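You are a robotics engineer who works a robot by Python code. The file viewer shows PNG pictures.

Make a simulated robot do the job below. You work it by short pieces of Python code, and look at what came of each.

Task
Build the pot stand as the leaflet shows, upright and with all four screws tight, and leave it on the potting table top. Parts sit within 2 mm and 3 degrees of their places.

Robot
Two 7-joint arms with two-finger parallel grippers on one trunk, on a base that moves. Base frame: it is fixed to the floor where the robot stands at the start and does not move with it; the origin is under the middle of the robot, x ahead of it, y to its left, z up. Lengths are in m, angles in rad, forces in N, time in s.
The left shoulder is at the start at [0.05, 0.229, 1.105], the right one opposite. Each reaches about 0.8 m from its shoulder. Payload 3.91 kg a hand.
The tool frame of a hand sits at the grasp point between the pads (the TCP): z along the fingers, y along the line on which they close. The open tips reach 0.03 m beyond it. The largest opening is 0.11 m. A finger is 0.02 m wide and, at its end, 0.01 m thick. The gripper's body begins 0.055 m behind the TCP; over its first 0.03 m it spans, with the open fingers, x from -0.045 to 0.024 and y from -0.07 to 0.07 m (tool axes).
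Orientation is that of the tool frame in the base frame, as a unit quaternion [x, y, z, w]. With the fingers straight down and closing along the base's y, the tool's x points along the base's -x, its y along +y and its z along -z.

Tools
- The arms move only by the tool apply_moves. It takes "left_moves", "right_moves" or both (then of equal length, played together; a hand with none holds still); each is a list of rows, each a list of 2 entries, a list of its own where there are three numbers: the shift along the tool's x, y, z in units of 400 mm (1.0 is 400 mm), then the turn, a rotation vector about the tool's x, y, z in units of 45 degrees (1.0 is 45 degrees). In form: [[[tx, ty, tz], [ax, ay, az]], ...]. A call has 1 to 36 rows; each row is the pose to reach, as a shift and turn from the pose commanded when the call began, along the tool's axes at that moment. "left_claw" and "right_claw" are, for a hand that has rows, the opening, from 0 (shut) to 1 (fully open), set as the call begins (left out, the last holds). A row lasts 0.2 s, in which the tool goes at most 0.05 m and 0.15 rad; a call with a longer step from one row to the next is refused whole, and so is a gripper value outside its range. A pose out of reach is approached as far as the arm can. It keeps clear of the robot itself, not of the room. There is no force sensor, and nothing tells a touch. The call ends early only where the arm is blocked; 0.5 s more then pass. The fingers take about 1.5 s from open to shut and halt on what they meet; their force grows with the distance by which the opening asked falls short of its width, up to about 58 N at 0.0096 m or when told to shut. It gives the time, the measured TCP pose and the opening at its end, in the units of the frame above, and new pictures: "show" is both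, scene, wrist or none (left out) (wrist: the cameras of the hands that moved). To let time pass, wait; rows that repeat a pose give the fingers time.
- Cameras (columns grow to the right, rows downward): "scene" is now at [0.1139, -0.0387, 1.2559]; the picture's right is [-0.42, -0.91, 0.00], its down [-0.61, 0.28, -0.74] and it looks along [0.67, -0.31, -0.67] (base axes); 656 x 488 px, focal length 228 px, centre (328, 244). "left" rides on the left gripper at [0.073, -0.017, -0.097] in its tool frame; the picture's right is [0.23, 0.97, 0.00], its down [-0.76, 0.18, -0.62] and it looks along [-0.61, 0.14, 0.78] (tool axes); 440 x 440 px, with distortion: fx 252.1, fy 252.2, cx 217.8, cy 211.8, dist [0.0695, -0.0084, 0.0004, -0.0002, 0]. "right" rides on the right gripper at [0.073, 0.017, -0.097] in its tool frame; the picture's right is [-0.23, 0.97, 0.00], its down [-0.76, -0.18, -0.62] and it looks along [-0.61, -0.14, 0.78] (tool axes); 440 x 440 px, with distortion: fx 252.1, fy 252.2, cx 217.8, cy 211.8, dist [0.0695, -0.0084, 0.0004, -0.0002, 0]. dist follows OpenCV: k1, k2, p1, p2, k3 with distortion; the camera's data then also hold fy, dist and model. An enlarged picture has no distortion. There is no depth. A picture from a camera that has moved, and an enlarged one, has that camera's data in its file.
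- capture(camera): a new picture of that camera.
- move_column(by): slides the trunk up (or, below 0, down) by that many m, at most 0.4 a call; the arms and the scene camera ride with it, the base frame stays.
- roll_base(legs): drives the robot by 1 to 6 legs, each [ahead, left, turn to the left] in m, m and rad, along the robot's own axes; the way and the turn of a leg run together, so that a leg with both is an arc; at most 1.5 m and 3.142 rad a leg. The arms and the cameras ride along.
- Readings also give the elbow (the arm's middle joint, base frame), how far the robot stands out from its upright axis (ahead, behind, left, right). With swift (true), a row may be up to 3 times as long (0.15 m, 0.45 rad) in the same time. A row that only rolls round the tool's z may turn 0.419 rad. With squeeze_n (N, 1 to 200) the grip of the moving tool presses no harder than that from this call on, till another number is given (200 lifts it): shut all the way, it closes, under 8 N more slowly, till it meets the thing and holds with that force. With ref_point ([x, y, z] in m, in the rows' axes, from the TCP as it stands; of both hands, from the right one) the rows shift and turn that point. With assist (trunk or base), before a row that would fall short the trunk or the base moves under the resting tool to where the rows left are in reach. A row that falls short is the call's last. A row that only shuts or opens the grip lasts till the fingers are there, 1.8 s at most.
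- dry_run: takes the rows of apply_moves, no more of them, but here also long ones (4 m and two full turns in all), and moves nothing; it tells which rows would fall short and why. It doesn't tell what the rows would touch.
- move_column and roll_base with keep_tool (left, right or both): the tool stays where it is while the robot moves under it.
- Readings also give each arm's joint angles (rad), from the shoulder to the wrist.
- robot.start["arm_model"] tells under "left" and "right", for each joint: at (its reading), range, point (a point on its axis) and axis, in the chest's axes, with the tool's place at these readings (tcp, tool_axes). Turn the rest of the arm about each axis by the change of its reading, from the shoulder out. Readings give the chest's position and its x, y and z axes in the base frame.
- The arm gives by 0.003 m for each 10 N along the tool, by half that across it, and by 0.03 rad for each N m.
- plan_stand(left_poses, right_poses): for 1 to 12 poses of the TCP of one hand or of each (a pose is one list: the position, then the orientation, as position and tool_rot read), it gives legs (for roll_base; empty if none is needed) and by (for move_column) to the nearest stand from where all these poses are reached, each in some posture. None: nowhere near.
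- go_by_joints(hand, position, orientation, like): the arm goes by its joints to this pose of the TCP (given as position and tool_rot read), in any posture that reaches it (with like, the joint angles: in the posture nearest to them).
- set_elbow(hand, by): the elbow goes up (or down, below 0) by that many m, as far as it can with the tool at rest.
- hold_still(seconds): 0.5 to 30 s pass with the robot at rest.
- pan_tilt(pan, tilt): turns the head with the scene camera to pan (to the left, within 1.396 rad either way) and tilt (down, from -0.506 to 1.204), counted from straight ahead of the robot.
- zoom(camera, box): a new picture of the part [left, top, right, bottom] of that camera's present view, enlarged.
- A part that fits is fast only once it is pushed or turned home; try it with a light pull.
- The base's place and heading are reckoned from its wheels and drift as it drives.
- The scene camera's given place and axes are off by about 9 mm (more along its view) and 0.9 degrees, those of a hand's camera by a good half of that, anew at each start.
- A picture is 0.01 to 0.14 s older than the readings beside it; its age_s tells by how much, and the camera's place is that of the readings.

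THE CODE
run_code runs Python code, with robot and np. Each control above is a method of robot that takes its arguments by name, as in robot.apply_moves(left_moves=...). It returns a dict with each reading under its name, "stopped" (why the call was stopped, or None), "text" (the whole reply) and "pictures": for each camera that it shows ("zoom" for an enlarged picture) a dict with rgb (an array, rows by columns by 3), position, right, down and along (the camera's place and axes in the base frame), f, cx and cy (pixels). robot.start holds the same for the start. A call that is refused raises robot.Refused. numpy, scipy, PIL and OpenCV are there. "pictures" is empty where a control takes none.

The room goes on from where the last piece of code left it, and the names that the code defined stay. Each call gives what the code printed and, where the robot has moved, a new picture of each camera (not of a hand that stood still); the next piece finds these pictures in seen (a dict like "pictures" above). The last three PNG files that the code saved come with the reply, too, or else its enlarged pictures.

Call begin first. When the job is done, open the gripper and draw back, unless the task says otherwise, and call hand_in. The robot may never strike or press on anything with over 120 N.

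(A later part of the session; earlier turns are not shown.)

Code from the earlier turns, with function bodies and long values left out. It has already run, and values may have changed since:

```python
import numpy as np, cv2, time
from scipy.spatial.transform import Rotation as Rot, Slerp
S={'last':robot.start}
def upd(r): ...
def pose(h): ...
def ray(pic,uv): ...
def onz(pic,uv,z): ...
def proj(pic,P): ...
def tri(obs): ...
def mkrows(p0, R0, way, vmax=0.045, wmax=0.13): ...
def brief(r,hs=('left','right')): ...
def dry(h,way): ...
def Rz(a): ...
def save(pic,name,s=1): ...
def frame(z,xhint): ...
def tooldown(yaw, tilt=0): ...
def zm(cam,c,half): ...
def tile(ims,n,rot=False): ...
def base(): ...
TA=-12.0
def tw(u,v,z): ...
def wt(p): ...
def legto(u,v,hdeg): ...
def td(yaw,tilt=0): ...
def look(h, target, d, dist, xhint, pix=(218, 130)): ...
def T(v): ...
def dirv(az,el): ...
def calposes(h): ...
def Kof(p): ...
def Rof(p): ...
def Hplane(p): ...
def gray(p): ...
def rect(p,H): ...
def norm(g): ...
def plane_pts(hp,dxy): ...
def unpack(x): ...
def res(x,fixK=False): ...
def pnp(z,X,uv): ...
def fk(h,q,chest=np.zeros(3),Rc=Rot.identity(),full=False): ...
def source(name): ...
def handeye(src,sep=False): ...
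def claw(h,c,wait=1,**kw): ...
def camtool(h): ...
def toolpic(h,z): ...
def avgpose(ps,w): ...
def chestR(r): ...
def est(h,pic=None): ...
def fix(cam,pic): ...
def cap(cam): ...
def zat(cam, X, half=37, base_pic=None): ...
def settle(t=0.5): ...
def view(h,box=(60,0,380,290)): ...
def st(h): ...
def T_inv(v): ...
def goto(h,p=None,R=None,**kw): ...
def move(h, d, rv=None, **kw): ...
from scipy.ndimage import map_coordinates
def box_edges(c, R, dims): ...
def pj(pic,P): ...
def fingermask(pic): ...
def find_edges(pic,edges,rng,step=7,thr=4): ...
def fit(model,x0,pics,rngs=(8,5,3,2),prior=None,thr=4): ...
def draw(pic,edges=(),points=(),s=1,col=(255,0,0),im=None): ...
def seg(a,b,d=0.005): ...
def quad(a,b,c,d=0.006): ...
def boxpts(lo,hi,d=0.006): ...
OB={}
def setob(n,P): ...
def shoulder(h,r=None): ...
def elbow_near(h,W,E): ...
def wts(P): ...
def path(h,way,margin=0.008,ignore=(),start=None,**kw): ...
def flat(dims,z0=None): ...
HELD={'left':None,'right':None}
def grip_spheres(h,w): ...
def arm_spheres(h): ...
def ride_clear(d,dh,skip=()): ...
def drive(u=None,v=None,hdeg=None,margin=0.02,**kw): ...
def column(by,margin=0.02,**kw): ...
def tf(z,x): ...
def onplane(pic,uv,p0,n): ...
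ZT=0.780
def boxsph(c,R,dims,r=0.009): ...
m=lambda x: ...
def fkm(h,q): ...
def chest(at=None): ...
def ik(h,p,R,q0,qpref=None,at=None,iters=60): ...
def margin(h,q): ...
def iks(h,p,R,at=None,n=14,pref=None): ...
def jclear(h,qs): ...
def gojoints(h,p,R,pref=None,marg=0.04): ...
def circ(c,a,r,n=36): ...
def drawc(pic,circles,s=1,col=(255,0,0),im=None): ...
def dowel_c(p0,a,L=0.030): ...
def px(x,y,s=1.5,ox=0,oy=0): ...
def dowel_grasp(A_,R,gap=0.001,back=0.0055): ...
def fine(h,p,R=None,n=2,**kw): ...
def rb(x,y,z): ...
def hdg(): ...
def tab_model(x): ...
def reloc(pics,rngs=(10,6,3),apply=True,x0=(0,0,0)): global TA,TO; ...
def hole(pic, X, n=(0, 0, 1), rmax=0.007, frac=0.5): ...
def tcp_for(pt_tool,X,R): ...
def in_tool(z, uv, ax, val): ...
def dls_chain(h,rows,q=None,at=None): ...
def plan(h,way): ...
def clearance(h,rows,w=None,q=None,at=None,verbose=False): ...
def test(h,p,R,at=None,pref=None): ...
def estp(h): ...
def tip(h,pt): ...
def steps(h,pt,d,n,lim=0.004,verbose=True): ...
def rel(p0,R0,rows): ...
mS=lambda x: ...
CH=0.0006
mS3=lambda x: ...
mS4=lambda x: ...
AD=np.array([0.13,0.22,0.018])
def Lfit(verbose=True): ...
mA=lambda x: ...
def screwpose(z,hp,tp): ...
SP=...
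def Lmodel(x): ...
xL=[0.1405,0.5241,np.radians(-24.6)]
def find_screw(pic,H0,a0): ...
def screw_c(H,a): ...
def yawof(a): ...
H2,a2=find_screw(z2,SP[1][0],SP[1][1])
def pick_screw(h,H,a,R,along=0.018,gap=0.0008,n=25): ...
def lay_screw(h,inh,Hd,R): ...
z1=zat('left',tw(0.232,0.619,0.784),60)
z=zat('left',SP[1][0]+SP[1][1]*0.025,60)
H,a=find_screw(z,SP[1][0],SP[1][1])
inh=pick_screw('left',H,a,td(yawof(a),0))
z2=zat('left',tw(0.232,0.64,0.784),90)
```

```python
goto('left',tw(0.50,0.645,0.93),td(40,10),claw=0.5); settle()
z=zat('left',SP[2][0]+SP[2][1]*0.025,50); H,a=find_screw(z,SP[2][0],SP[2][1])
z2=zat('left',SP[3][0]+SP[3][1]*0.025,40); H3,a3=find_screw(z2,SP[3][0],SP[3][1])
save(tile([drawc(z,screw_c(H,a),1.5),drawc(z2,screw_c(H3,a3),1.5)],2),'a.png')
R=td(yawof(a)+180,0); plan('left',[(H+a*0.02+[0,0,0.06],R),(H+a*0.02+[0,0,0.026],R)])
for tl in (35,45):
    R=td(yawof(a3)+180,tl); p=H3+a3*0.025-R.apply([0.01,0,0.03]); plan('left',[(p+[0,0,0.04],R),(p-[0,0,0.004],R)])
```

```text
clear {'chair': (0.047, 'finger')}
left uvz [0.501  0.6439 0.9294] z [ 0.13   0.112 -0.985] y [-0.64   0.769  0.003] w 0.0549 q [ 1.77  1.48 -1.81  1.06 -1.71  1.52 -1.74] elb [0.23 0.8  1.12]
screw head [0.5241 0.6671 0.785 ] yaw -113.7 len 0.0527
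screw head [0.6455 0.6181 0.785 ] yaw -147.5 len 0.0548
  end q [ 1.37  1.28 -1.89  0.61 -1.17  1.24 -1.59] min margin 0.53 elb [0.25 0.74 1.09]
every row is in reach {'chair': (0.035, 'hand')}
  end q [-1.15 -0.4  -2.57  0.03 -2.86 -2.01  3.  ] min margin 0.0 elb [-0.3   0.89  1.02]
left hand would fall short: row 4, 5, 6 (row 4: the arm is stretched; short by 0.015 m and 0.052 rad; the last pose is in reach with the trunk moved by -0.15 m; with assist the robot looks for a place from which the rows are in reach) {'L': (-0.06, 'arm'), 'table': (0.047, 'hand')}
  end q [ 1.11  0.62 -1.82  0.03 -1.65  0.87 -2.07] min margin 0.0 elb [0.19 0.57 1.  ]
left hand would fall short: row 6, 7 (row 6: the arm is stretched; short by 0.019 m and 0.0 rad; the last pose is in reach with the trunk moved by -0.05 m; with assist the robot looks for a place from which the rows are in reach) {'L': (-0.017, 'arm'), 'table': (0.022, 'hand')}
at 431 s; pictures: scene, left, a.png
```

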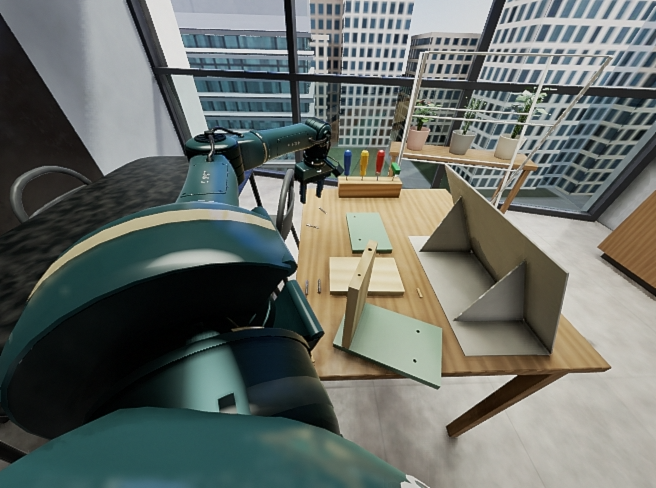

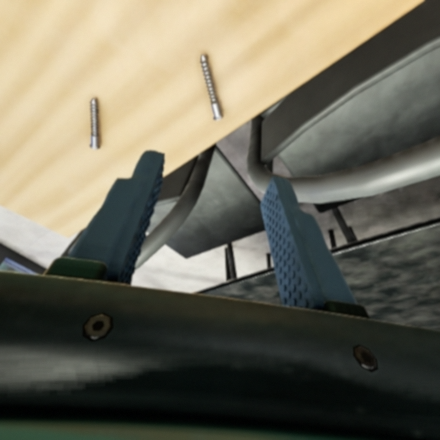

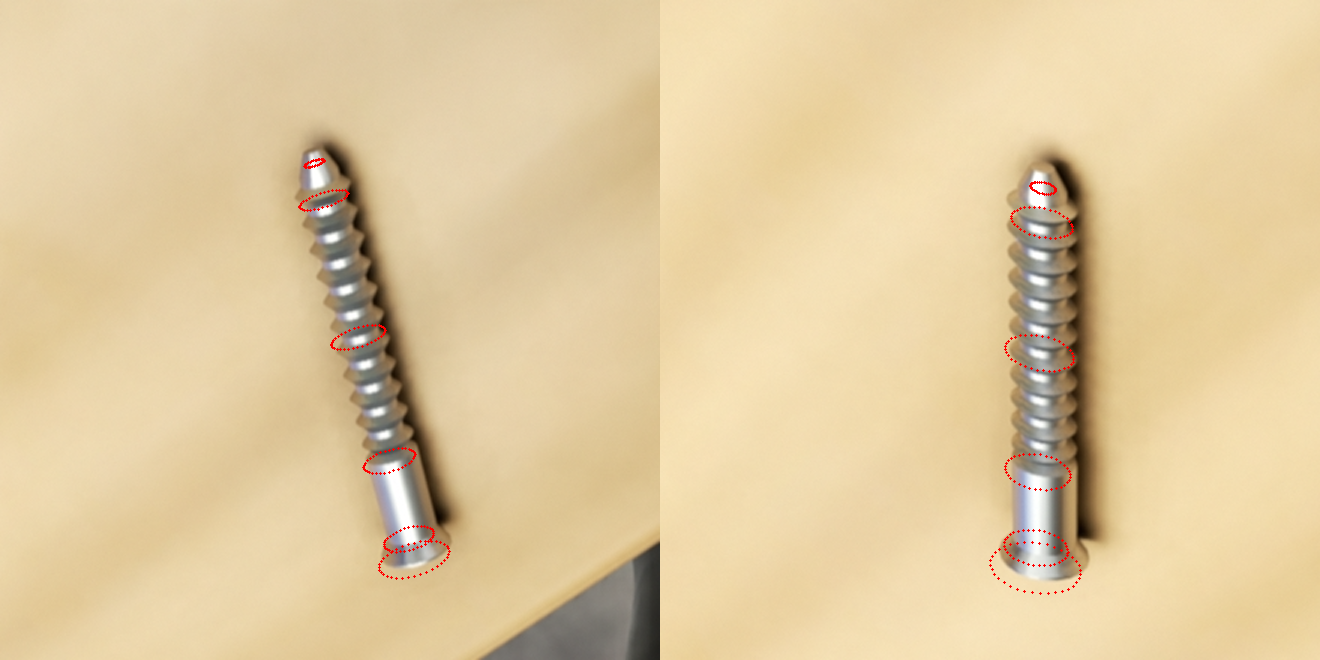

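```python
H=H+a*0.0015; H3=H3+a3*0.002
inh=pick_screw('left',H,a,td(yawof(a)+180,0))
goto('left',tw(0.36,0.63,0.87),td(120,0),quiet=True)
lay_screw('left',inh,tw(0.287,0.654,0),td(180,0))
goto('left',tw(0.40,0.63,0.93),td(90,0),quiet=True); goto('left',tw(0.50,0.60,0.93),td(18,35))
r=column(-0.035)
R=td(18,45); p=H3+a3*0.028-R.apply([0.01,0,0.03]); plan('left',[(p+[0,0,0.04],R),(p-[0,0,0.004],R)])
```

```text
left uvz [0.516  0.6472 0.8203] z [-0.009  0.006 -1.   ] y [-0.915  0.404  0.011] w 0.0224 q [ 1.37  1.28 -1.86  0.61 -1.2   1.26 -1.59] elb [0.24 0.74 1.1 ]
w 0.0058
w 0.006
left uvz [0.3044 0.6515 0.8199] z [-0.002  0.001 -1.   ] y [ 0.003 -1.    -0.001] w 0.006 q [ 1.44  1.86 -1.82  1.91 -1.66  1.21  1.18] elb [0.18 0.9  1.12]
left uvz [0.4998 0.5998 0.931 ] z [ 0.547  0.179 -0.818] y [-0.308  0.952  0.002] w 0.0139 q [ 1.34  1.53 -1.4   1.46 -2.18  1.4  -1.7 ] elb [0.23 0.82 1.11]
chest 1.0764 None {}
  end q [ 1.18  1.2  -1.49  0.79 -2.28  0.96 -1.77] min margin 0.57 elb [0.24 0.72 1.03]
every row is in reach {'table': (0.021, 'hand')}
at 455 s; pictures: scene, right, left
```

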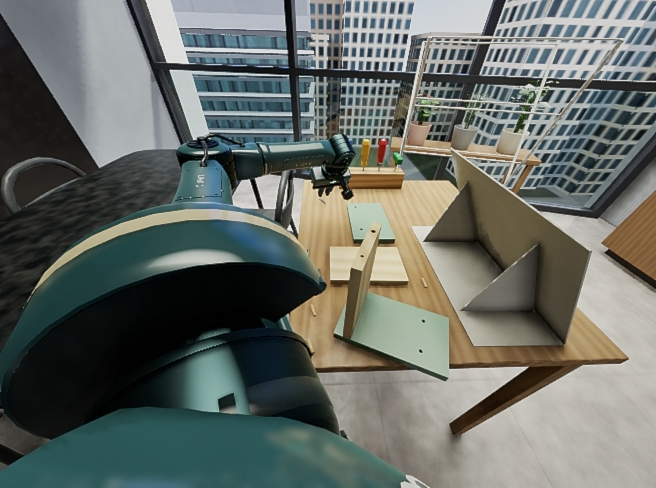

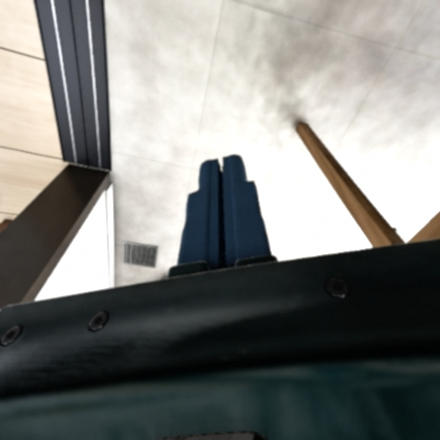

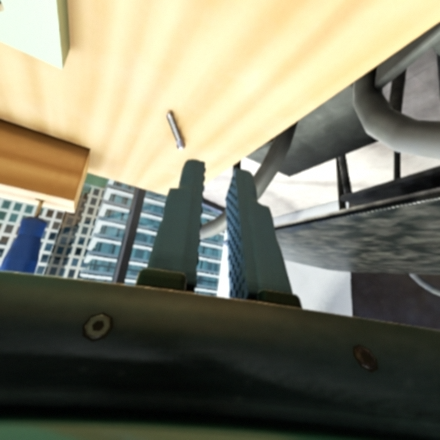

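```python
R=td(20,42); inh=pick_screw('left',H3,a3,R,along=0.021,gap=0.0005)
inh=(np.array([0.01,0,0.03])+R.inv().apply(T([np.cos(np.radians(20)),np.sin(np.radians(20)),0])*0.021+[0,0,0.0045]),inh[1])
z1=zat('left',[222,160],45); save(z1,'a.png')
r=column(0.04)
Rn=td(180,42); pn=tw(0.287,0.619,ZT+0.005)-Rn.apply(inh[0])
plan('left',[(tw(0.42,0.60,0.90),td(60,20)),(tw(0.36,0.62,0.88),td(140,25)),(pn+[0,0,0.04],Rn),(pn,Rn)])
```

```text
left uvz [0.6139 0.6008 0.8196] z [ 0.624  0.231 -0.747] y [-0.341  0.94   0.006] w 0.0216 q [ 1.21  1.16 -1.44  0.67 -2.21  1.   -1.89] elb [0.25 0.71 1.03]
w 0.0055
w 0.0055
chest 1.1155 None {'table': (0.032, 'left')}
  end q [ 1.06  1.42 -1.56  1.09 -0.92  1.67  0.66] min margin 0.17 elb [0.24 0.79 1.08]
every row is in reach {'table': (0.03, 'hand')}
at 463 s; pictures: scene, right, left, a.png
```

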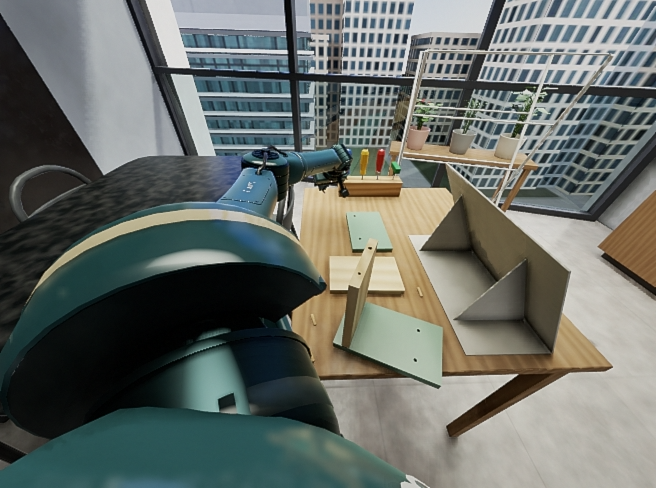

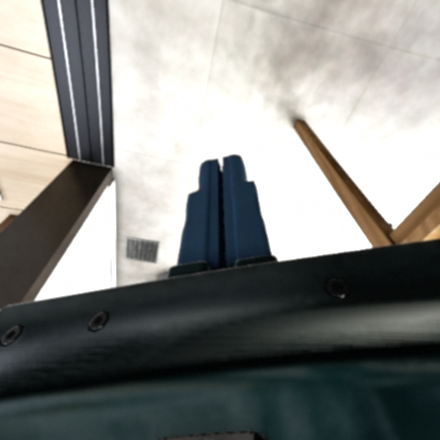

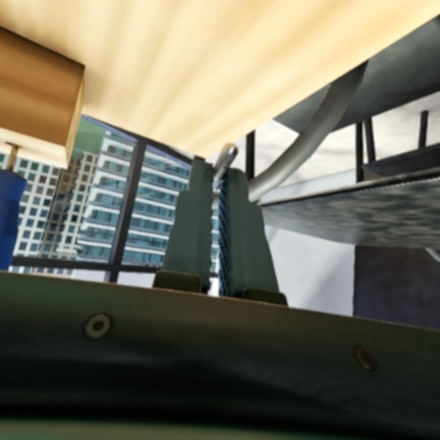

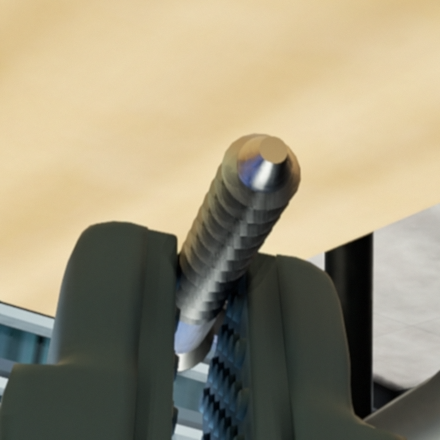

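```python
path('left',[(tw(0.42,0.60,0.90),td(60,20)),(tw(0.36,0.62,0.88),td(140,25))],quiet=True)
lay_screw('left',inh,tw(0.287,0.619,0),Rn)
path('left',[(tw(0.30,0.64,0.92),td(110,5)),(tw(0.29,0.65,0.95),td(0,0))]); settle()
z1=zat('left',tw(0.27,0.62,0.784),90); save(z1,'a.png',1.5)
r=drive(-0.34,0.66); r=column(0.13); goto('left',tw(0.20,0.70,1.10),td(0,0))
r=drive(hdeg=0); r=upd(robot.pan_tilt(pan=-0.1,tilt=0.7)); st('left'); st('right')
```

```text
left uvz [0.3206 0.6187 0.8194] z [-0.671 -0.003 -0.742] y [ 0.    -1.     0.004] w 0.0055 q [ 0.97  1.43 -1.42  1.1  -0.95  1.7   0.68] elb [0.24 0.79 1.08]
left uvz [0.2898 0.6487 0.9503] z [ 0.004  0.001 -1.   ] y [0.003 1.    0.001] w 0.0144 q [ 1.23  1.97 -1.25  2.02 -1.46  1.51 -1.95] elb [0.16 0.92 1.16]
base [-0.3409  0.6646  0.    ] -64.24 None
chest 1.2425 None {}
left uvz [0.2003 0.7009 1.1007] z [ 0.003  0.001 -1.   ] y [-0.004  1.     0.001] w 0.0144 q [ 1.25  2.17 -1.23  2.18 -1.38  1.52 -1.98] elb [0.06 0.97 1.3 ]
base [-0.3424  0.6638  0.    ] -0.65 None
left uvz [-0.1334  1.1647  1.1008] z [-0.002  0.001 -1.   ] y [-0.898  0.441  0.002] w 0.0144 q [ 1.24  2.17 -1.23  2.18 -1.38  1.53 -1.98] elb [-0.43  1.16  1.3 ]
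right uvz [-0.0171  0.4175  1.1137] z [-0.001  0.001 -1.   ] y [-0.013  1.     0.001] w 0.0009 q [ 1.5   1.15 -1.26  2.31 -1.42  1.78 -2.  ] elb [-0.15  0.16  1.24]
at 490 s; pictures: scene, right, left, a.png
```

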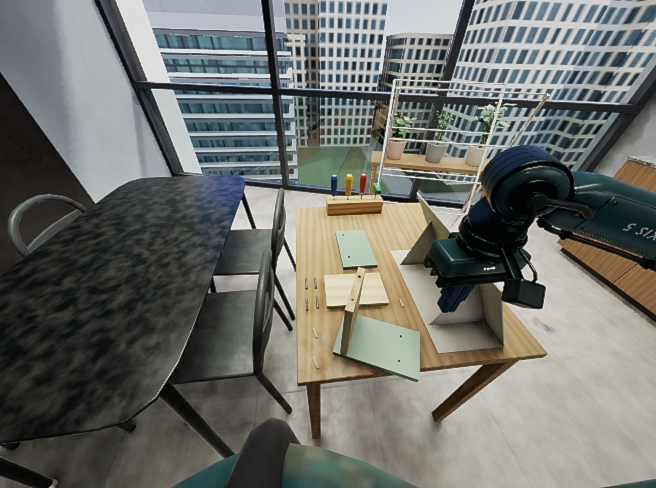

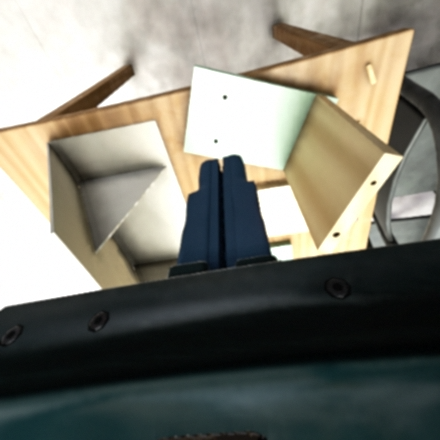

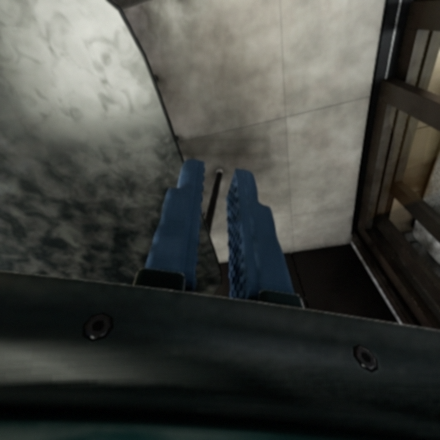

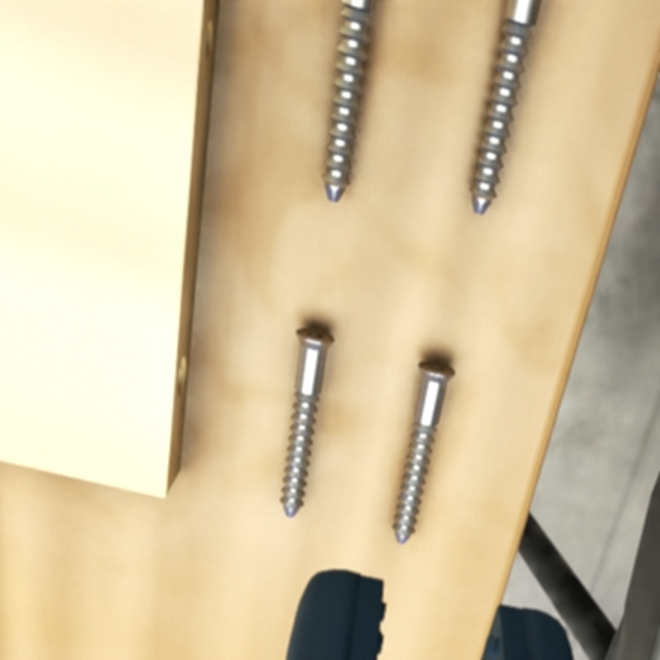

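```python
goto('left',rb(0.30,0.36,1.10),td(10,0))
r=drive(-0.44,0.57); settle()
zs=zat('scene',tw(0.25,0.35,0.80),115); ims=reloc([zs],rngs=(10,6,3))
zs2=zat('scene',tw(0.08,0.47,0.88),55); zr=view('right',(60,0,420,260))
xL=fit(Lmodel,xL,[zs2],rngs=(10,6,3)); print(xL,np.degrees(xL[2]))
save(ims[0],'a.png'); save(draw(zs2,Lmodel(xL)),'b.png')
yl=np.degrees(xL[2]); d=np.array([np.cos(xL[2]),np.sin(xL[2]),0]); pG=tw(*(np.array([xL[0],xL[1],0.868])-0.08*d)); RG=tf(d,[0,0,1])
iks('left',pG,RG)
```

```text
left uvz [-0.0384  1.0193  1.1004] z [-0.001  0.002 -1.   ] y [-0.177  0.984  0.003] w 0.0144 q [ 1.2   1.6  -1.01  2.3  -1.44  1.7  -2.24] elb [-0.28  1.2   1.25]
base [-0.442   0.5697  0.    ] -0.42 None
n 166 med px 0.76
table shift [-0.0003 -0.0034 -0.0006]
n 321 med px 0.41
[ 0.1394  0.5219 -0.4248] -24.339507445718944
  q [ 0.68  0.34 -1.62  1.37 -1.19 -0.92 -1.01] m 0.74 elb [-0.2   0.88  1.01]
  q [-0.04 -0.2  -0.29  1.37 -0.67  0.2  -2.68] m 0.2 elb [-0.38  0.73  0.94]
  q [ 0.24  0.21 -0.93  1.37  1.47  0.47  2.04] m 0.61 elb [-0.3   0.85  0.95]
  q [-0.04 -0.2  -0.29  1.37  2.47 -0.2   0.46] m 0.2 elb [-0.38  0.73  0.94]
  q [ 0.28  0.23 -1.    1.37 -1.61 -0.52 -1.11] m 0.64 elb [-0.29  0.85  0.95]
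  q [ 0.09  0.06 -0.64  1.37 -2.12 -0.26 -0.91] m 0.46 elb [-0.34  0.8   0.94]
at 494 s; pictures: scene, right, left, a.png, b.png
```

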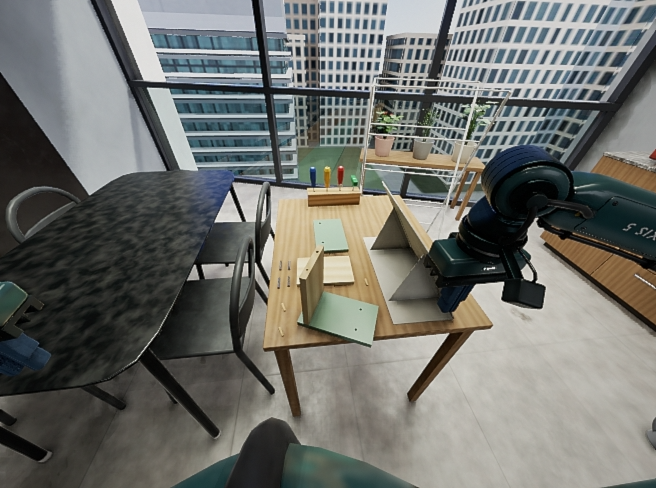

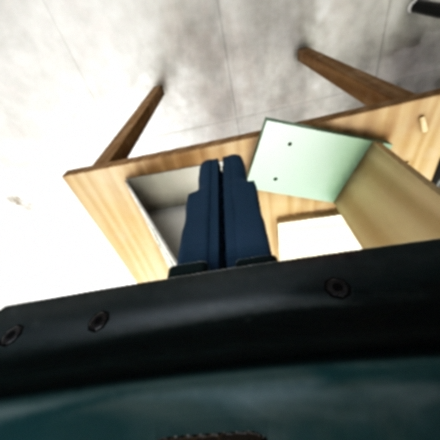

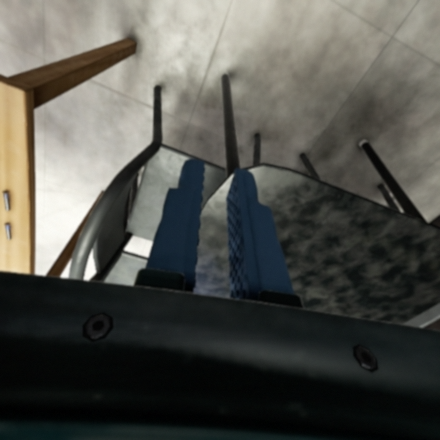

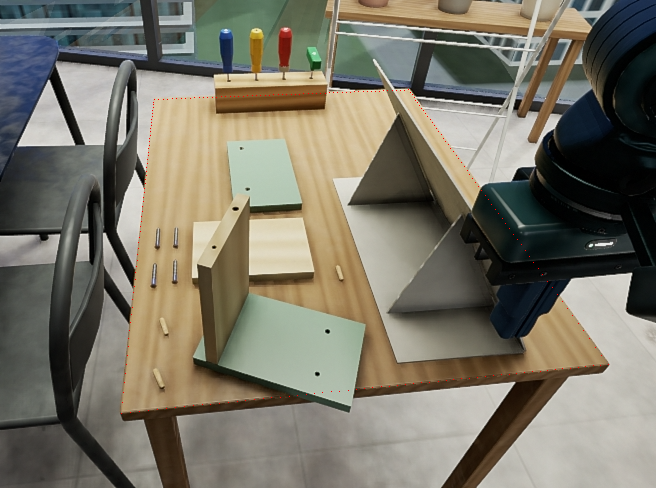

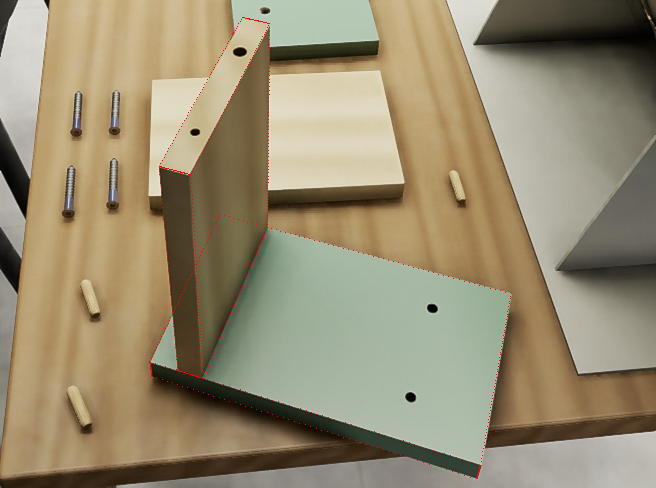

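```python
def dvec(y): return np.array([np.cos(np.radians(y)),np.sin(np.radians(y)),0])
def rollz(R,a): return R*Rot.from_euler('z',a,degrees=True)
def sim(h,p0,R0,way,q,at=None):
    rows=mkrows(p0,R0,way,0.015,0.08); qs=np.array(dls_chain(h,rows,q,at)); c,Rc=chest(at)
    err=max(np.linalg.norm(c+Rc.apply(fkm(h,q)[0])-p) for q,(p,R) in zip(qs,rows))
    print('  start',np.round(q,2),'end',qs[-1].round(2),'margin %.2f'%min(margin(h,q) for q in qs),'min|q6| %.2f'%np.abs(qs[:,5]).min(),'maxstep %.2f'%np.abs(np.diff(qs,axis=0)).max(),'err %.3f'%err,clearance(h,rows,q=q,at=at))
    return qs
OBL=OB.pop('L')
for up in (1,-1):
    RG=tf(d,[0,0,up]); R2=tf(dvec(-45),[0,0,up]); pU=tw(0.03,0.60,1.05)
    way=[(pG+[0,0,0.05],RG),(pU,R2),(pU,rollz(R2,90)),(pU,rollz(R2,179)),(tw(0.06,0.53,0.91),rollz(R2,180))]
    print('up',up)
    for q in iks('left',pG,RG,n=20):
        if q[6]>0 and margin('left',q)>0.3: sim('left',pG,RG,way,q)
```

```text
up 1
  q [ 0.68  0.34 -1.62  1.37 -1.19 -0.92 -1.01] m 0.74 elb [-0.2   0.88  1.01]
  q [-0.04 -0.2  -0.29  1.37 -0.67  0.2  -2.68] m 0.2 elb [-0.38  0.73  0.94]
  q [ 0.24  0.21 -0.93  1.37  1.47  0.47  2.04] m 0.61 elb [-0.3   0.85  0.95]
  q [-0.04 -0.2  -0.29  1.37  2.47 -0.2   0.46] m 0.2 elb [-0.38  0.73  0.94]
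  q [ 0.28  0.23 -1.    1.37 -1.61 -0.52 -1.11] m 0.64 elb [-0.29  0.85  0.95]
  q [ 0.09  0.06 -0.64  1.37 -2.12 -0.26 -0.91] m 0.46 elb [-0.34  0.8   0.94]
  start [ 0.24  0.21 -0.93  1.37  1.47  0.47  2.04] end [ 1.01  0.4  -1.94  1.49  1.89  0.79 -0.7 ] margin 0.23 min|q6| 0.32 maxstep 0.12 err 0.000 {'table': (0.03, 'hand')}
up -1
  q [ 0.16  0.14 -0.79  1.37 -1.85 -0.37  2.09] m 0.54 elb [-0.32  0.83  0.94]
  q [ 0.16  0.14 -0.79  1.37  1.3   0.37 -1.06] m 0.54 elb [-0.32  0.83  0.94]
  q [ 0.02 -0.05 -0.49  1.37  0.46  0.18 -0.49] m 0.36 elb [-0.36  0.78  0.93]
  q [-0.03 -0.18 -0.32  1.37 -0.54  0.18  0.35] m 0.23 elb [-0.38  0.74  0.94]
  start [ 0.16  0.14 -0.79  1.37 -1.85 -0.37  2.09] end [ 0.97  0.41 -1.89  1.49 -1.28 -0.75 -0.72] margin 0.37 min|q6| 0.08 maxstep 0.34 err 0.000 {'table': (0.019, 'hand')}
at 494 s; pictures: none, as the robot has not moved
```

```python
OB['L']=OBL
setob('btable',boxpts([-0.15,1.02,0.70],[1.4,1.9,0.76],0.03))
RG=tf(d,[0,0,1]); QL=[0.6,0.4,-1.55,1.6,1.9,0.8,2.1]
r=gojoints('left',pG-T(d)*0.13+[0,0,0.10],RG,pref=QL)
```

```text
q [ 0.52  0.69 -1.56  2.1   2.03  1.07  1.72] {'L': (0.074,)} tcp range [-0.2429  0.6084  0.968 ] [-0.0303  0.9283  1.234 ]
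None
left uvz [-0.0523  0.6076  0.9679] z [ 0.912 -0.41   0.001] y [-0.41  -0.912 -0.001] w 0.0144 q [ 0.45  0.68 -1.48  2.1   2.02  1.02  1.69] elb [-0.27  0.98  1.01]
at 500 s; pictures: scene, left
```

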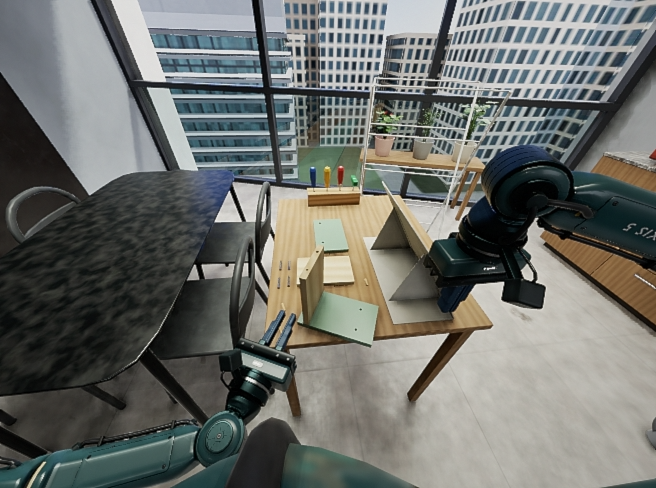

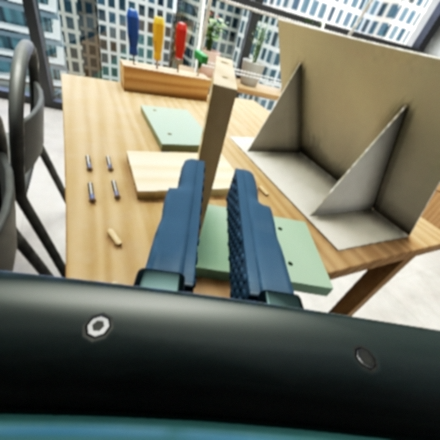

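```python
r=goto('left',pG-T(d)*0.085+[0,0,0.0],RG,claw=0.55); settle()
zl=view('left',(60,0,380,290)); zs2=zat('scene',tw(0.08,0.47,0.88),55)
def Lmodel2(x):
    o=tw(x[0],x[1],0);R=Rz(TA+np.degrees(x[2]));R2=Rz(TA+np.degrees(x[3]))
    return box_edges(o+R.apply([-0.035,0,0.898]),R,np.array([0.13,0.018,0.2])-CH)+box_edges(o+R2.apply([-0.035,-0.081,0.789]),R2,AD-CH)
x=fit(Lmodel2,np.r_[xL,xL[2]],[zl,zs2],rngs=(6,3,2)); print(x)
zj=zat('left',tw(*(np.array([x[0],x[1],0.798])-0.1*d)),37)
save(tile([draw(zl,Lmodel2(x),s=1.5),draw(zj,Lmodel2(x),s=1.5)],2),'a.png')
```

```text
clear {'L': (0.041, 'finger')}
left uvz [-0.0121  0.5912  0.8673] z [ 0.908 -0.418 -0.   ] y [-0.418 -0.908  0.004] w 0.06 q [ 0.46  0.51 -1.52  1.64  1.81  0.95  2.04] elb [-0.26  0.93  0.99]
n 499 med px 0.27
[ 0.1386  0.5216 -0.433  -0.4205]
at 501 s; pictures: scene, left, a.png
```

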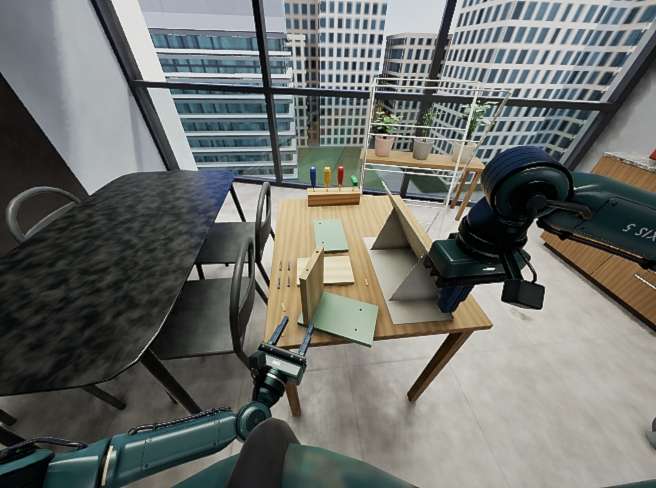

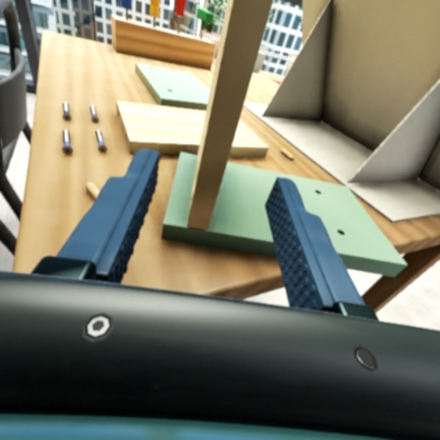

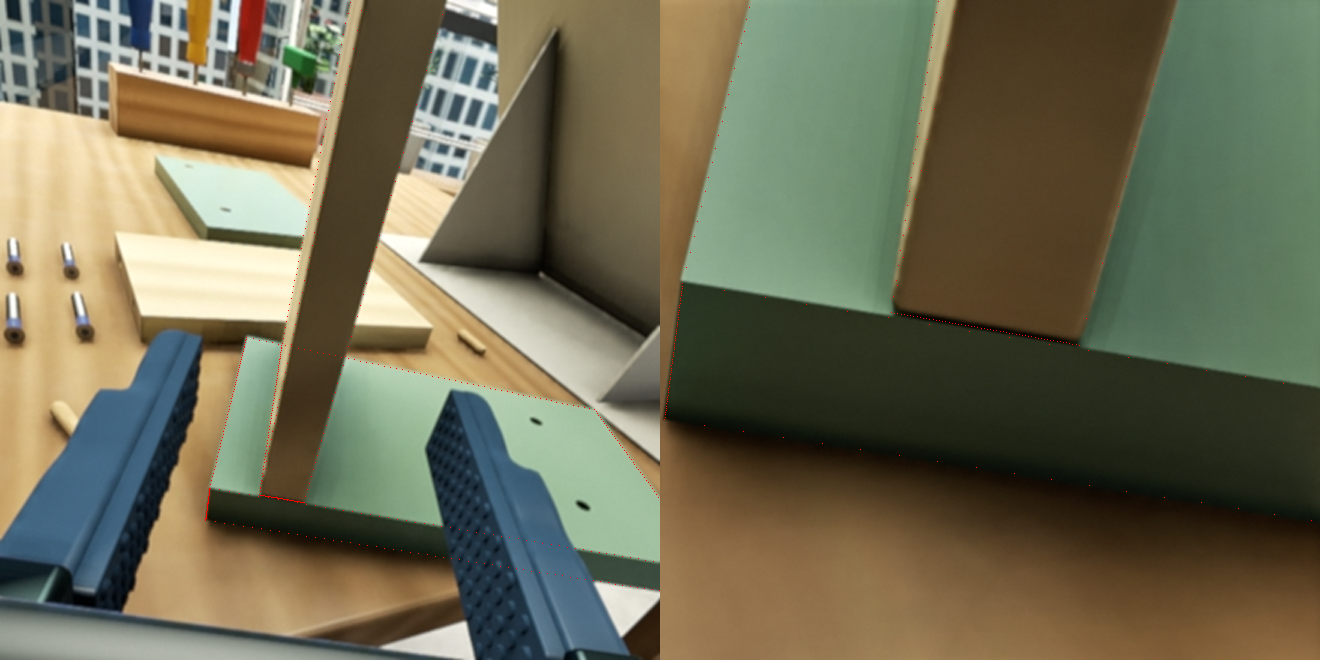

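```python
d=np.array([np.cos(x[2]),np.sin(x[2]),0]); pG=tw(*(np.array([x[0],x[1],0.868])-0.078*d)); RG=tf(d,[0,0,1])
OB.pop('L')
goto('left',pG-T(d)*0.02,RG,vmax=0.015,quiet=True); fine('left',pG,RG,vmax=0.01)
r=claw('left',0,squeeze_n=200); st('left')
pl,Rl=estp('left')
# L in tool frame: x up, z along depth
cSh=np.array([0.030,0,0.043]); cA=np.array([-0.079,0.081,0.043])
print(wt(pl+Rl.apply(cA)))
HELD['left']=np.concatenate([boxsph(cSh,Rot.identity(),[0.2,0.018,0.13]),boxsph(cA,Rot.identity(),[0.018,0.22,0.13])])
move('left',[0,0,0.05],vmax=0.008); 
R2=tf(dvec(-35),[0,0,1]); pU=tw(0.02,0.60,1.05)
plan('left',[(pU,R2),(pU,rollz(R2,90)),(pU,rollz(R2,179))])
```

```text
left uvz [0.0672 0.5541 0.8683] z [ 0.909 -0.418 -0.001] y [-0.418 -0.909  0.007] w 0.06 q [ 0.58  0.33 -1.47  1.38  1.86  0.82  2.1 ] elb [-0.22  0.88  0.99]
left uvz [0.0675 0.5545 0.8689] z [ 0.909 -0.417 -0.001] y [-0.417 -0.909  0.005] w 0.0177 q [ 0.58  0.33 -1.47  1.37  1.86  0.82  2.1 ] elb [-0.22  0.88  0.99]
[0.0731 0.4624 0.79  ]
clear {'leaflet': (0.036, 'held'), 'table': (0.054, 'hand')}
left uvz [0.0677 0.5547 0.9174] z [ 0.909 -0.418 -0.   ] y [-0.418 -0.909  0.002] w 0.0175 q [ 0.61  0.4  -1.43  1.57  2.03  0.82  1.9 ] elb [-0.21  0.9   1.01]
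  end q [ 1.49  0.61 -2.22  2.14  2.4   1.15 -0.97] min margin 0.34 elb [-0.12  0.96  1.21]
every row is in reach {'chair': (0.041, 'held')}
at 508 s; pictures: scene, left
```

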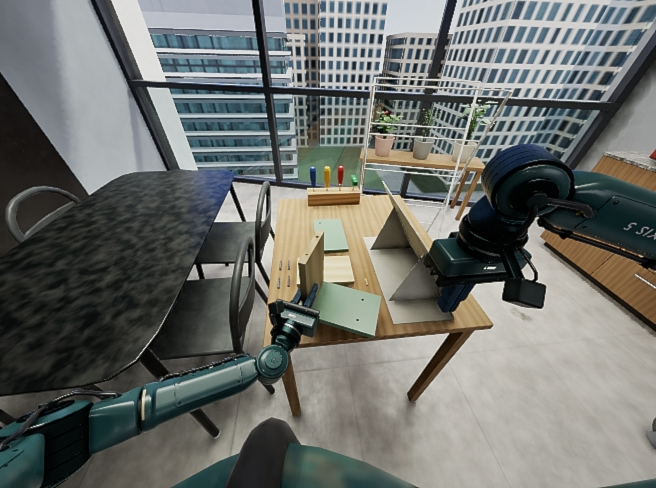

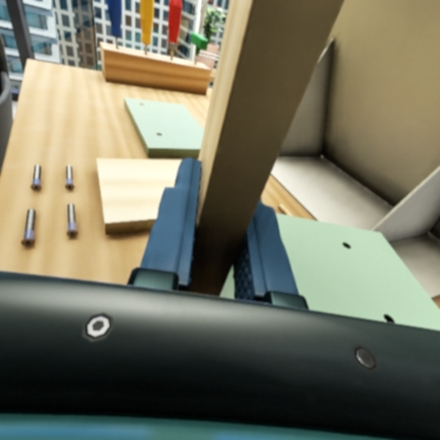

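```python
def pitched(yaw,pitch): return tf(dvec(yaw)*np.cos(np.radians(pitch))+[0,0,np.sin(np.radians(pitch))],[0,0,1])
pU=tw(0.04,0.57,1.07)
way=[(tw(0.04,0.57,1.03),pitched(-30,0)),(pU,rollz(pitched(-33,17),45)),(pU,rollz(pitched(-35,23),90)),(pU,rollz(pitched(-35,17),135)),(pU,rollz(pitched(-35,0),180))]
plan('left',way)
r=path('left',way,vmax=0.015,wmax=0.06); settle()
pl,Rl=estp('left'); zs=zat('scene',pl+Rl.apply([-0.03,0.04,0.04]),80)
def Lhand(x,pl_=None,Rl_=None):
    p_,R_=(pl,Rl) if pl_ is None else (pl_,Rl_)
    return box_edges(p_+R_.apply(cSh),R_,np.array([0.2,0.018,0.13])-CH)+box_edges(p_+R_.apply(cA),R_,np.array([0.018,0.22,0.13])-CH)
save(draw(zs,Lhand(0),s=1.5),'a.png')
```

```text
end q [ 1.3   0.62 -1.9   2.08  2.5   1.   -1.22] min margin 0.37 elb [-0.13  0.96  1.17]
every row is in reach {'leaflet': (0.059, 'held')}
clear {'leaflet': (0.059, 'held')}
left uvz [0.0402 0.5692 1.0709] z [ 0.819 -0.574 -0.003] y [ 0.574  0.819 -0.001] w 0.0175 q [ 1.31  0.62 -1.9   2.08  2.5   1.   -1.21] elb [-0.13  0.96  1.17]
at 522 s; pictures: scene, left, a.png
```

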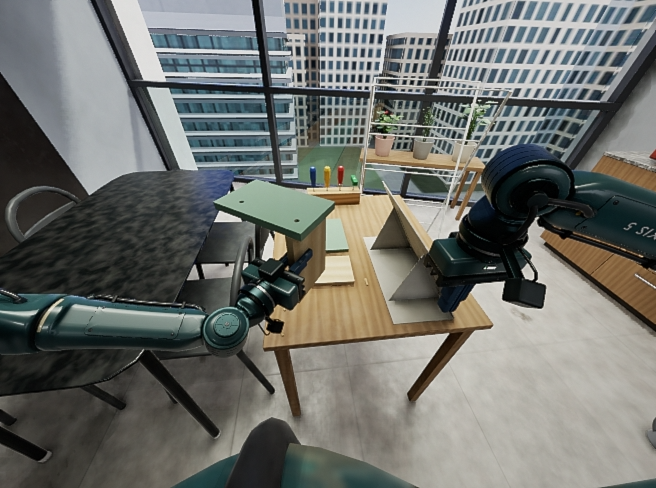

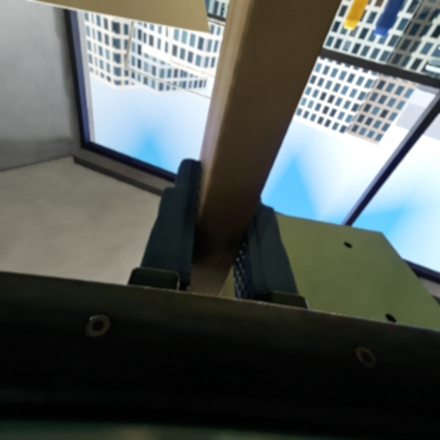

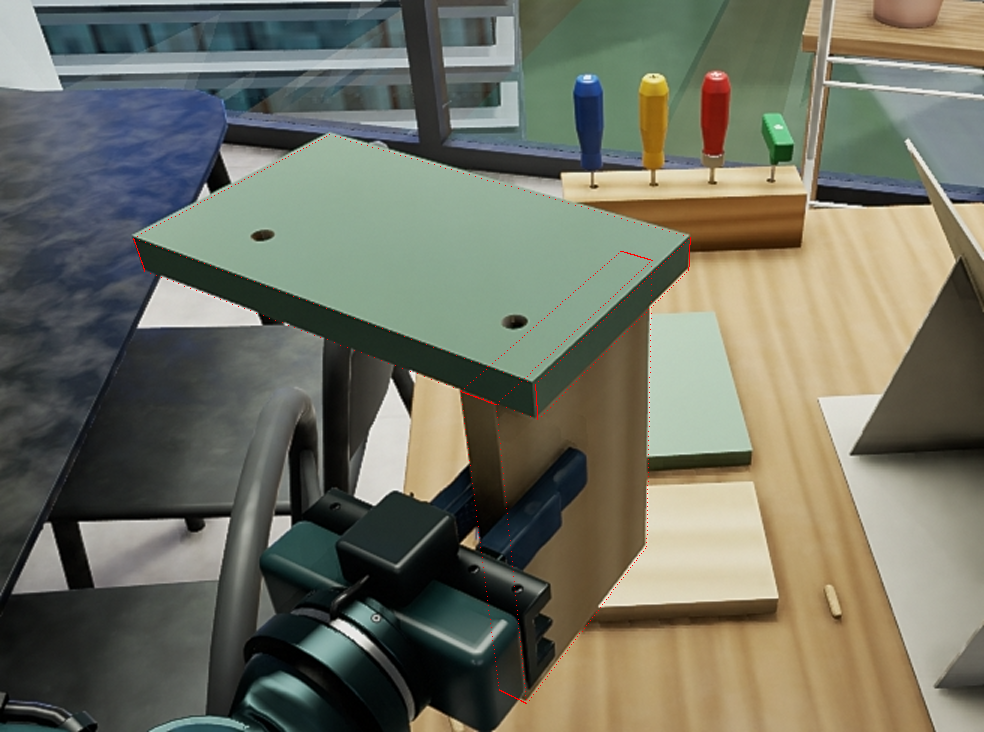

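```python
RU=lambda yaw: tf(dvec(yaw),[0,0,-1])
r=goto('left',tw(0.0,0.90,1.07),RU(-5),vmax=0.02,wmax=0.06)
r=drive(-0.31,0.65)
r=path('right',[(tw(0.15,0.55,1.02),td(0,0)),(tw(0.235,0.62,0.90),td(0,0))],claw=0.5); settle()
z=zat('right',tw(0.232,0.619,0.784),60); H,a=find_screw(z,tw(0.207,0.619,0.785),T([1,0,0]))
save(drawc(z,screw_c(H,a),1.5),'a.png')
```

```text
left uvz [0.0006 0.9006 1.0683] z [ 0.996 -0.086  0.   ] y [ 0.086  0.996 -0.003] w 0.0175 q [ 1.18  1.53 -1.92  2.28  2.16  0.95 -0.9 ] elb [-0.36  1.11  1.23]
base [-0.3078  0.6501  0.    ] -0.61 None
right uvz [0.2356 0.6202 0.9007] z [ 0.004 -0.001 -1.   ] y [-0.006  1.    -0.001] w 0.0549 q [ 1.24  0.11 -1.52  0.99 -1.86  1.4  -2.26] elb [0.03 0.4  1.15]
screw head [0.2147 0.6181 0.785 ] yaw -3.6 len 0.0656
at 530 s; pictures: scene, right, left, a.png
```

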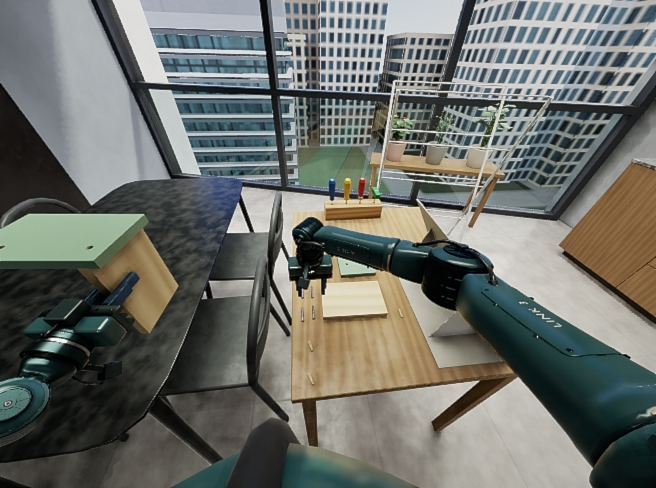

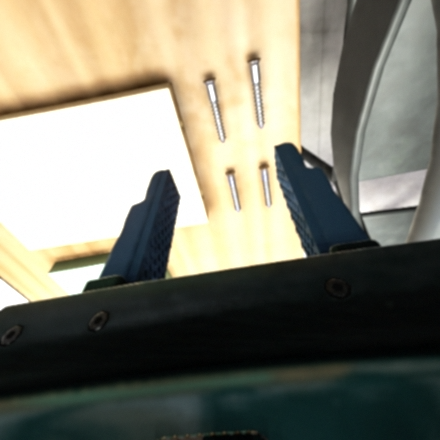

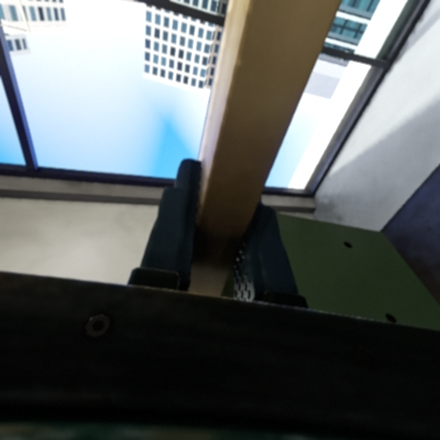

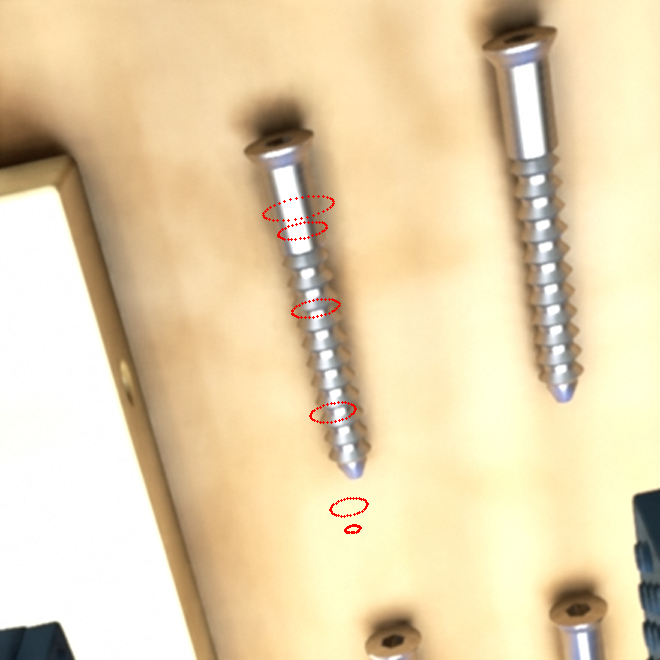

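```python
H,a,L=screwpose(z,px(279,143),px(355,475)); print(wt(H),yawof(a),L)
inh=pick_screw('right',H,a,td(yawof(a),0),along=0.0145,n=30); print(inh)
z1=zat('right',[222,160],45); p,R=z1['tcp']
save(drawc(z1,screw_c(p+R.apply(inh[0]),R.apply(inh[1])),1.5),'a.png')
r=path('right',[(tw(0.12,0.52,0.98),td(0,0)),(tw(0.02,0.44,1.08),td(0,0))])
r=drive(-0.42,0.55)
```

```text
[0.206  0.6175 0.785 ] -0.1436197332497987 0.04959236426576453
right uvz [0.2192 0.6177 0.8208] z [ 0.002 -0.001 -1.   ] y [-0.002  1.    -0.001] w 0.0216 q [ 1.11  0.07 -1.57  0.88 -1.92  1.26 -2.29] elb [0.02 0.41 1.11]
w 0.0057
w 0.0057
(array([ 0.0155, -0.0003,  0.0262]), array([-0.9995, -0.0037,  0.0328]))
clear {'leaflet': (0.047, 'arm')}
right uvz [0.02   0.4407 1.0778] z [-0.002  0.002 -1.   ] y [0.008 1.    0.002] w 0.0057 q [ 1.43  1.03 -1.33  2.32 -1.54  1.7  -1.87] elb [-0.09  0.17  1.23]
base [-0.4198  0.5465  0.    ] -0.44 None
at 541 s; pictures: scene, right, left, a.png
```

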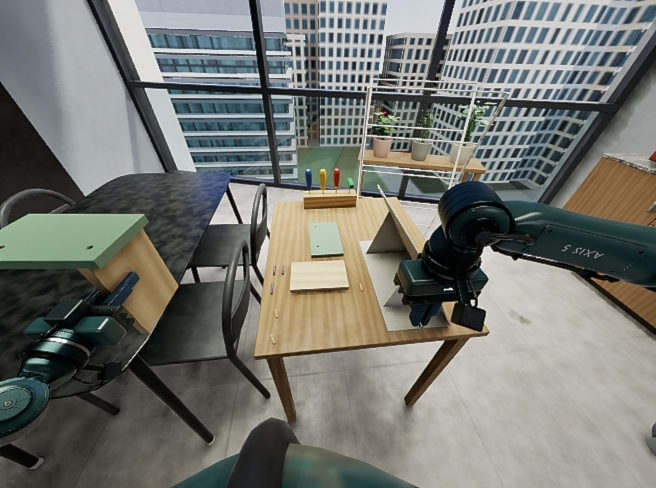

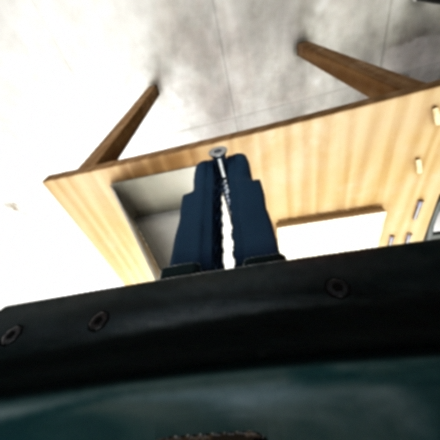

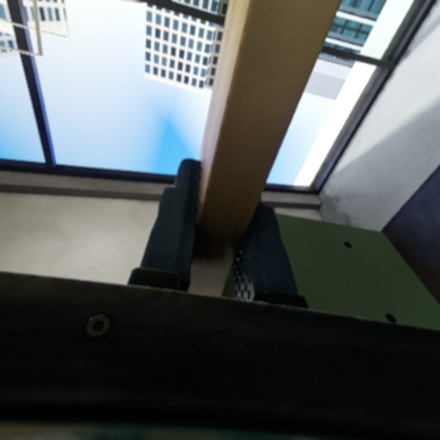

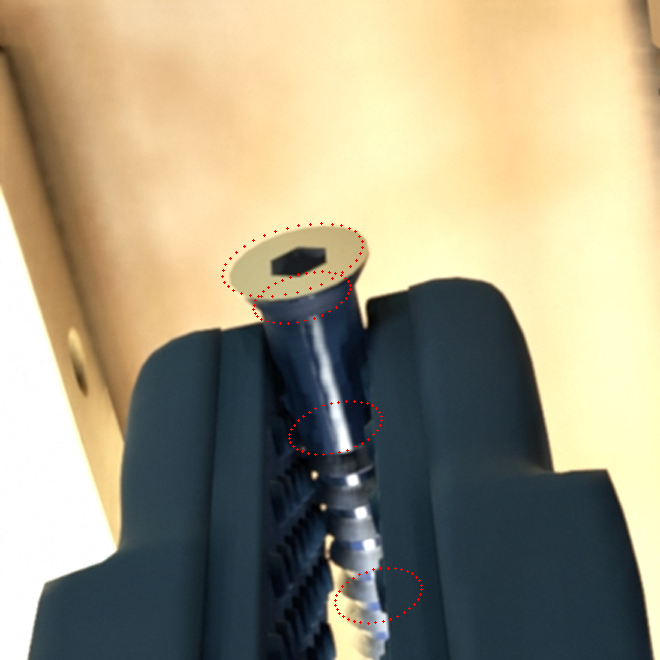

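```python
sH=np.array([0.0155,0,0.0262]); sA=np.array([-0.9995,0,0.033]); sT=sH+sA*0.05
hL=np.array([-0.088,0,0.008]); X1=tw(0.065,0.52,0.998); RL=RU(-45); pL=tcp_for(hL,X1,RL)
way=[(tw(0.03,0.66,1.0),RU(-35)),(pL+[0,0,0.04],RL),(pL+[0,0,0.006],RL)]
plan('left',way); r=path('left',way,vmax=0.02,wmax=0.06)
def screwR(yaw,a=sA):
    # tool attitude with fingers pointing along yaw and the screw straight down
    return tf([0,0,-1],dvec(yaw))*frame(a,[0,0,1]).inv()
RR=screwR(45); pR=tcp_for(sT,X1+[0,0,0.03],RR); print(wt(pR))
iks('right',pR,RR,n=20)
```

```text
end q [ 1.    0.47 -1.95  1.58  1.88  0.81 -0.74] min margin 0.23 elb [-0.13  0.9   1.09]
every row is in reach {'chair': (0.039, 'held'), 'table': (0.036, 'hand')}
clear {'chair': (0.039, 'held'), 'table': (0.036, 'hand')}
left uvz [0.0591 0.525  0.9156] z [ 0.706 -0.708 -0.003] y [ 0.708  0.706 -0.   ] w 0.0175 q [ 0.98  0.48 -1.93  1.58  1.87  0.8  -0.74] elb [-0.14  0.9   1.08]
[0.0461 0.5011 1.0634]
  q [ 1.28  0.85 -1.88  2.1  -0.89 -0.63 -1.02] m 0.42 elb [-0.17  0.1   1.18]
  q [-0.01 -0.05 -0.14  2.1  -2.21  0.85 -0.81] m 0.35 elb [-0.36  0.34  0.94]
  q [ 0.76  0.85 -1.28  2.1   2.51  0.39  1.6 ] m 0.35 elb [-0.22  0.1   1.09]
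  q [-0.01 -0.05 -0.14  2.1   0.93 -0.86  2.33] m 0.35 elb [-0.36  0.34  0.94]
  q [ 0.48  0.75 -0.94  2.1  -0.14 -0.3  -2.19] m 0.42 elb [-0.26  0.12  1.04]
at 546 s; pictures: scene, left
```

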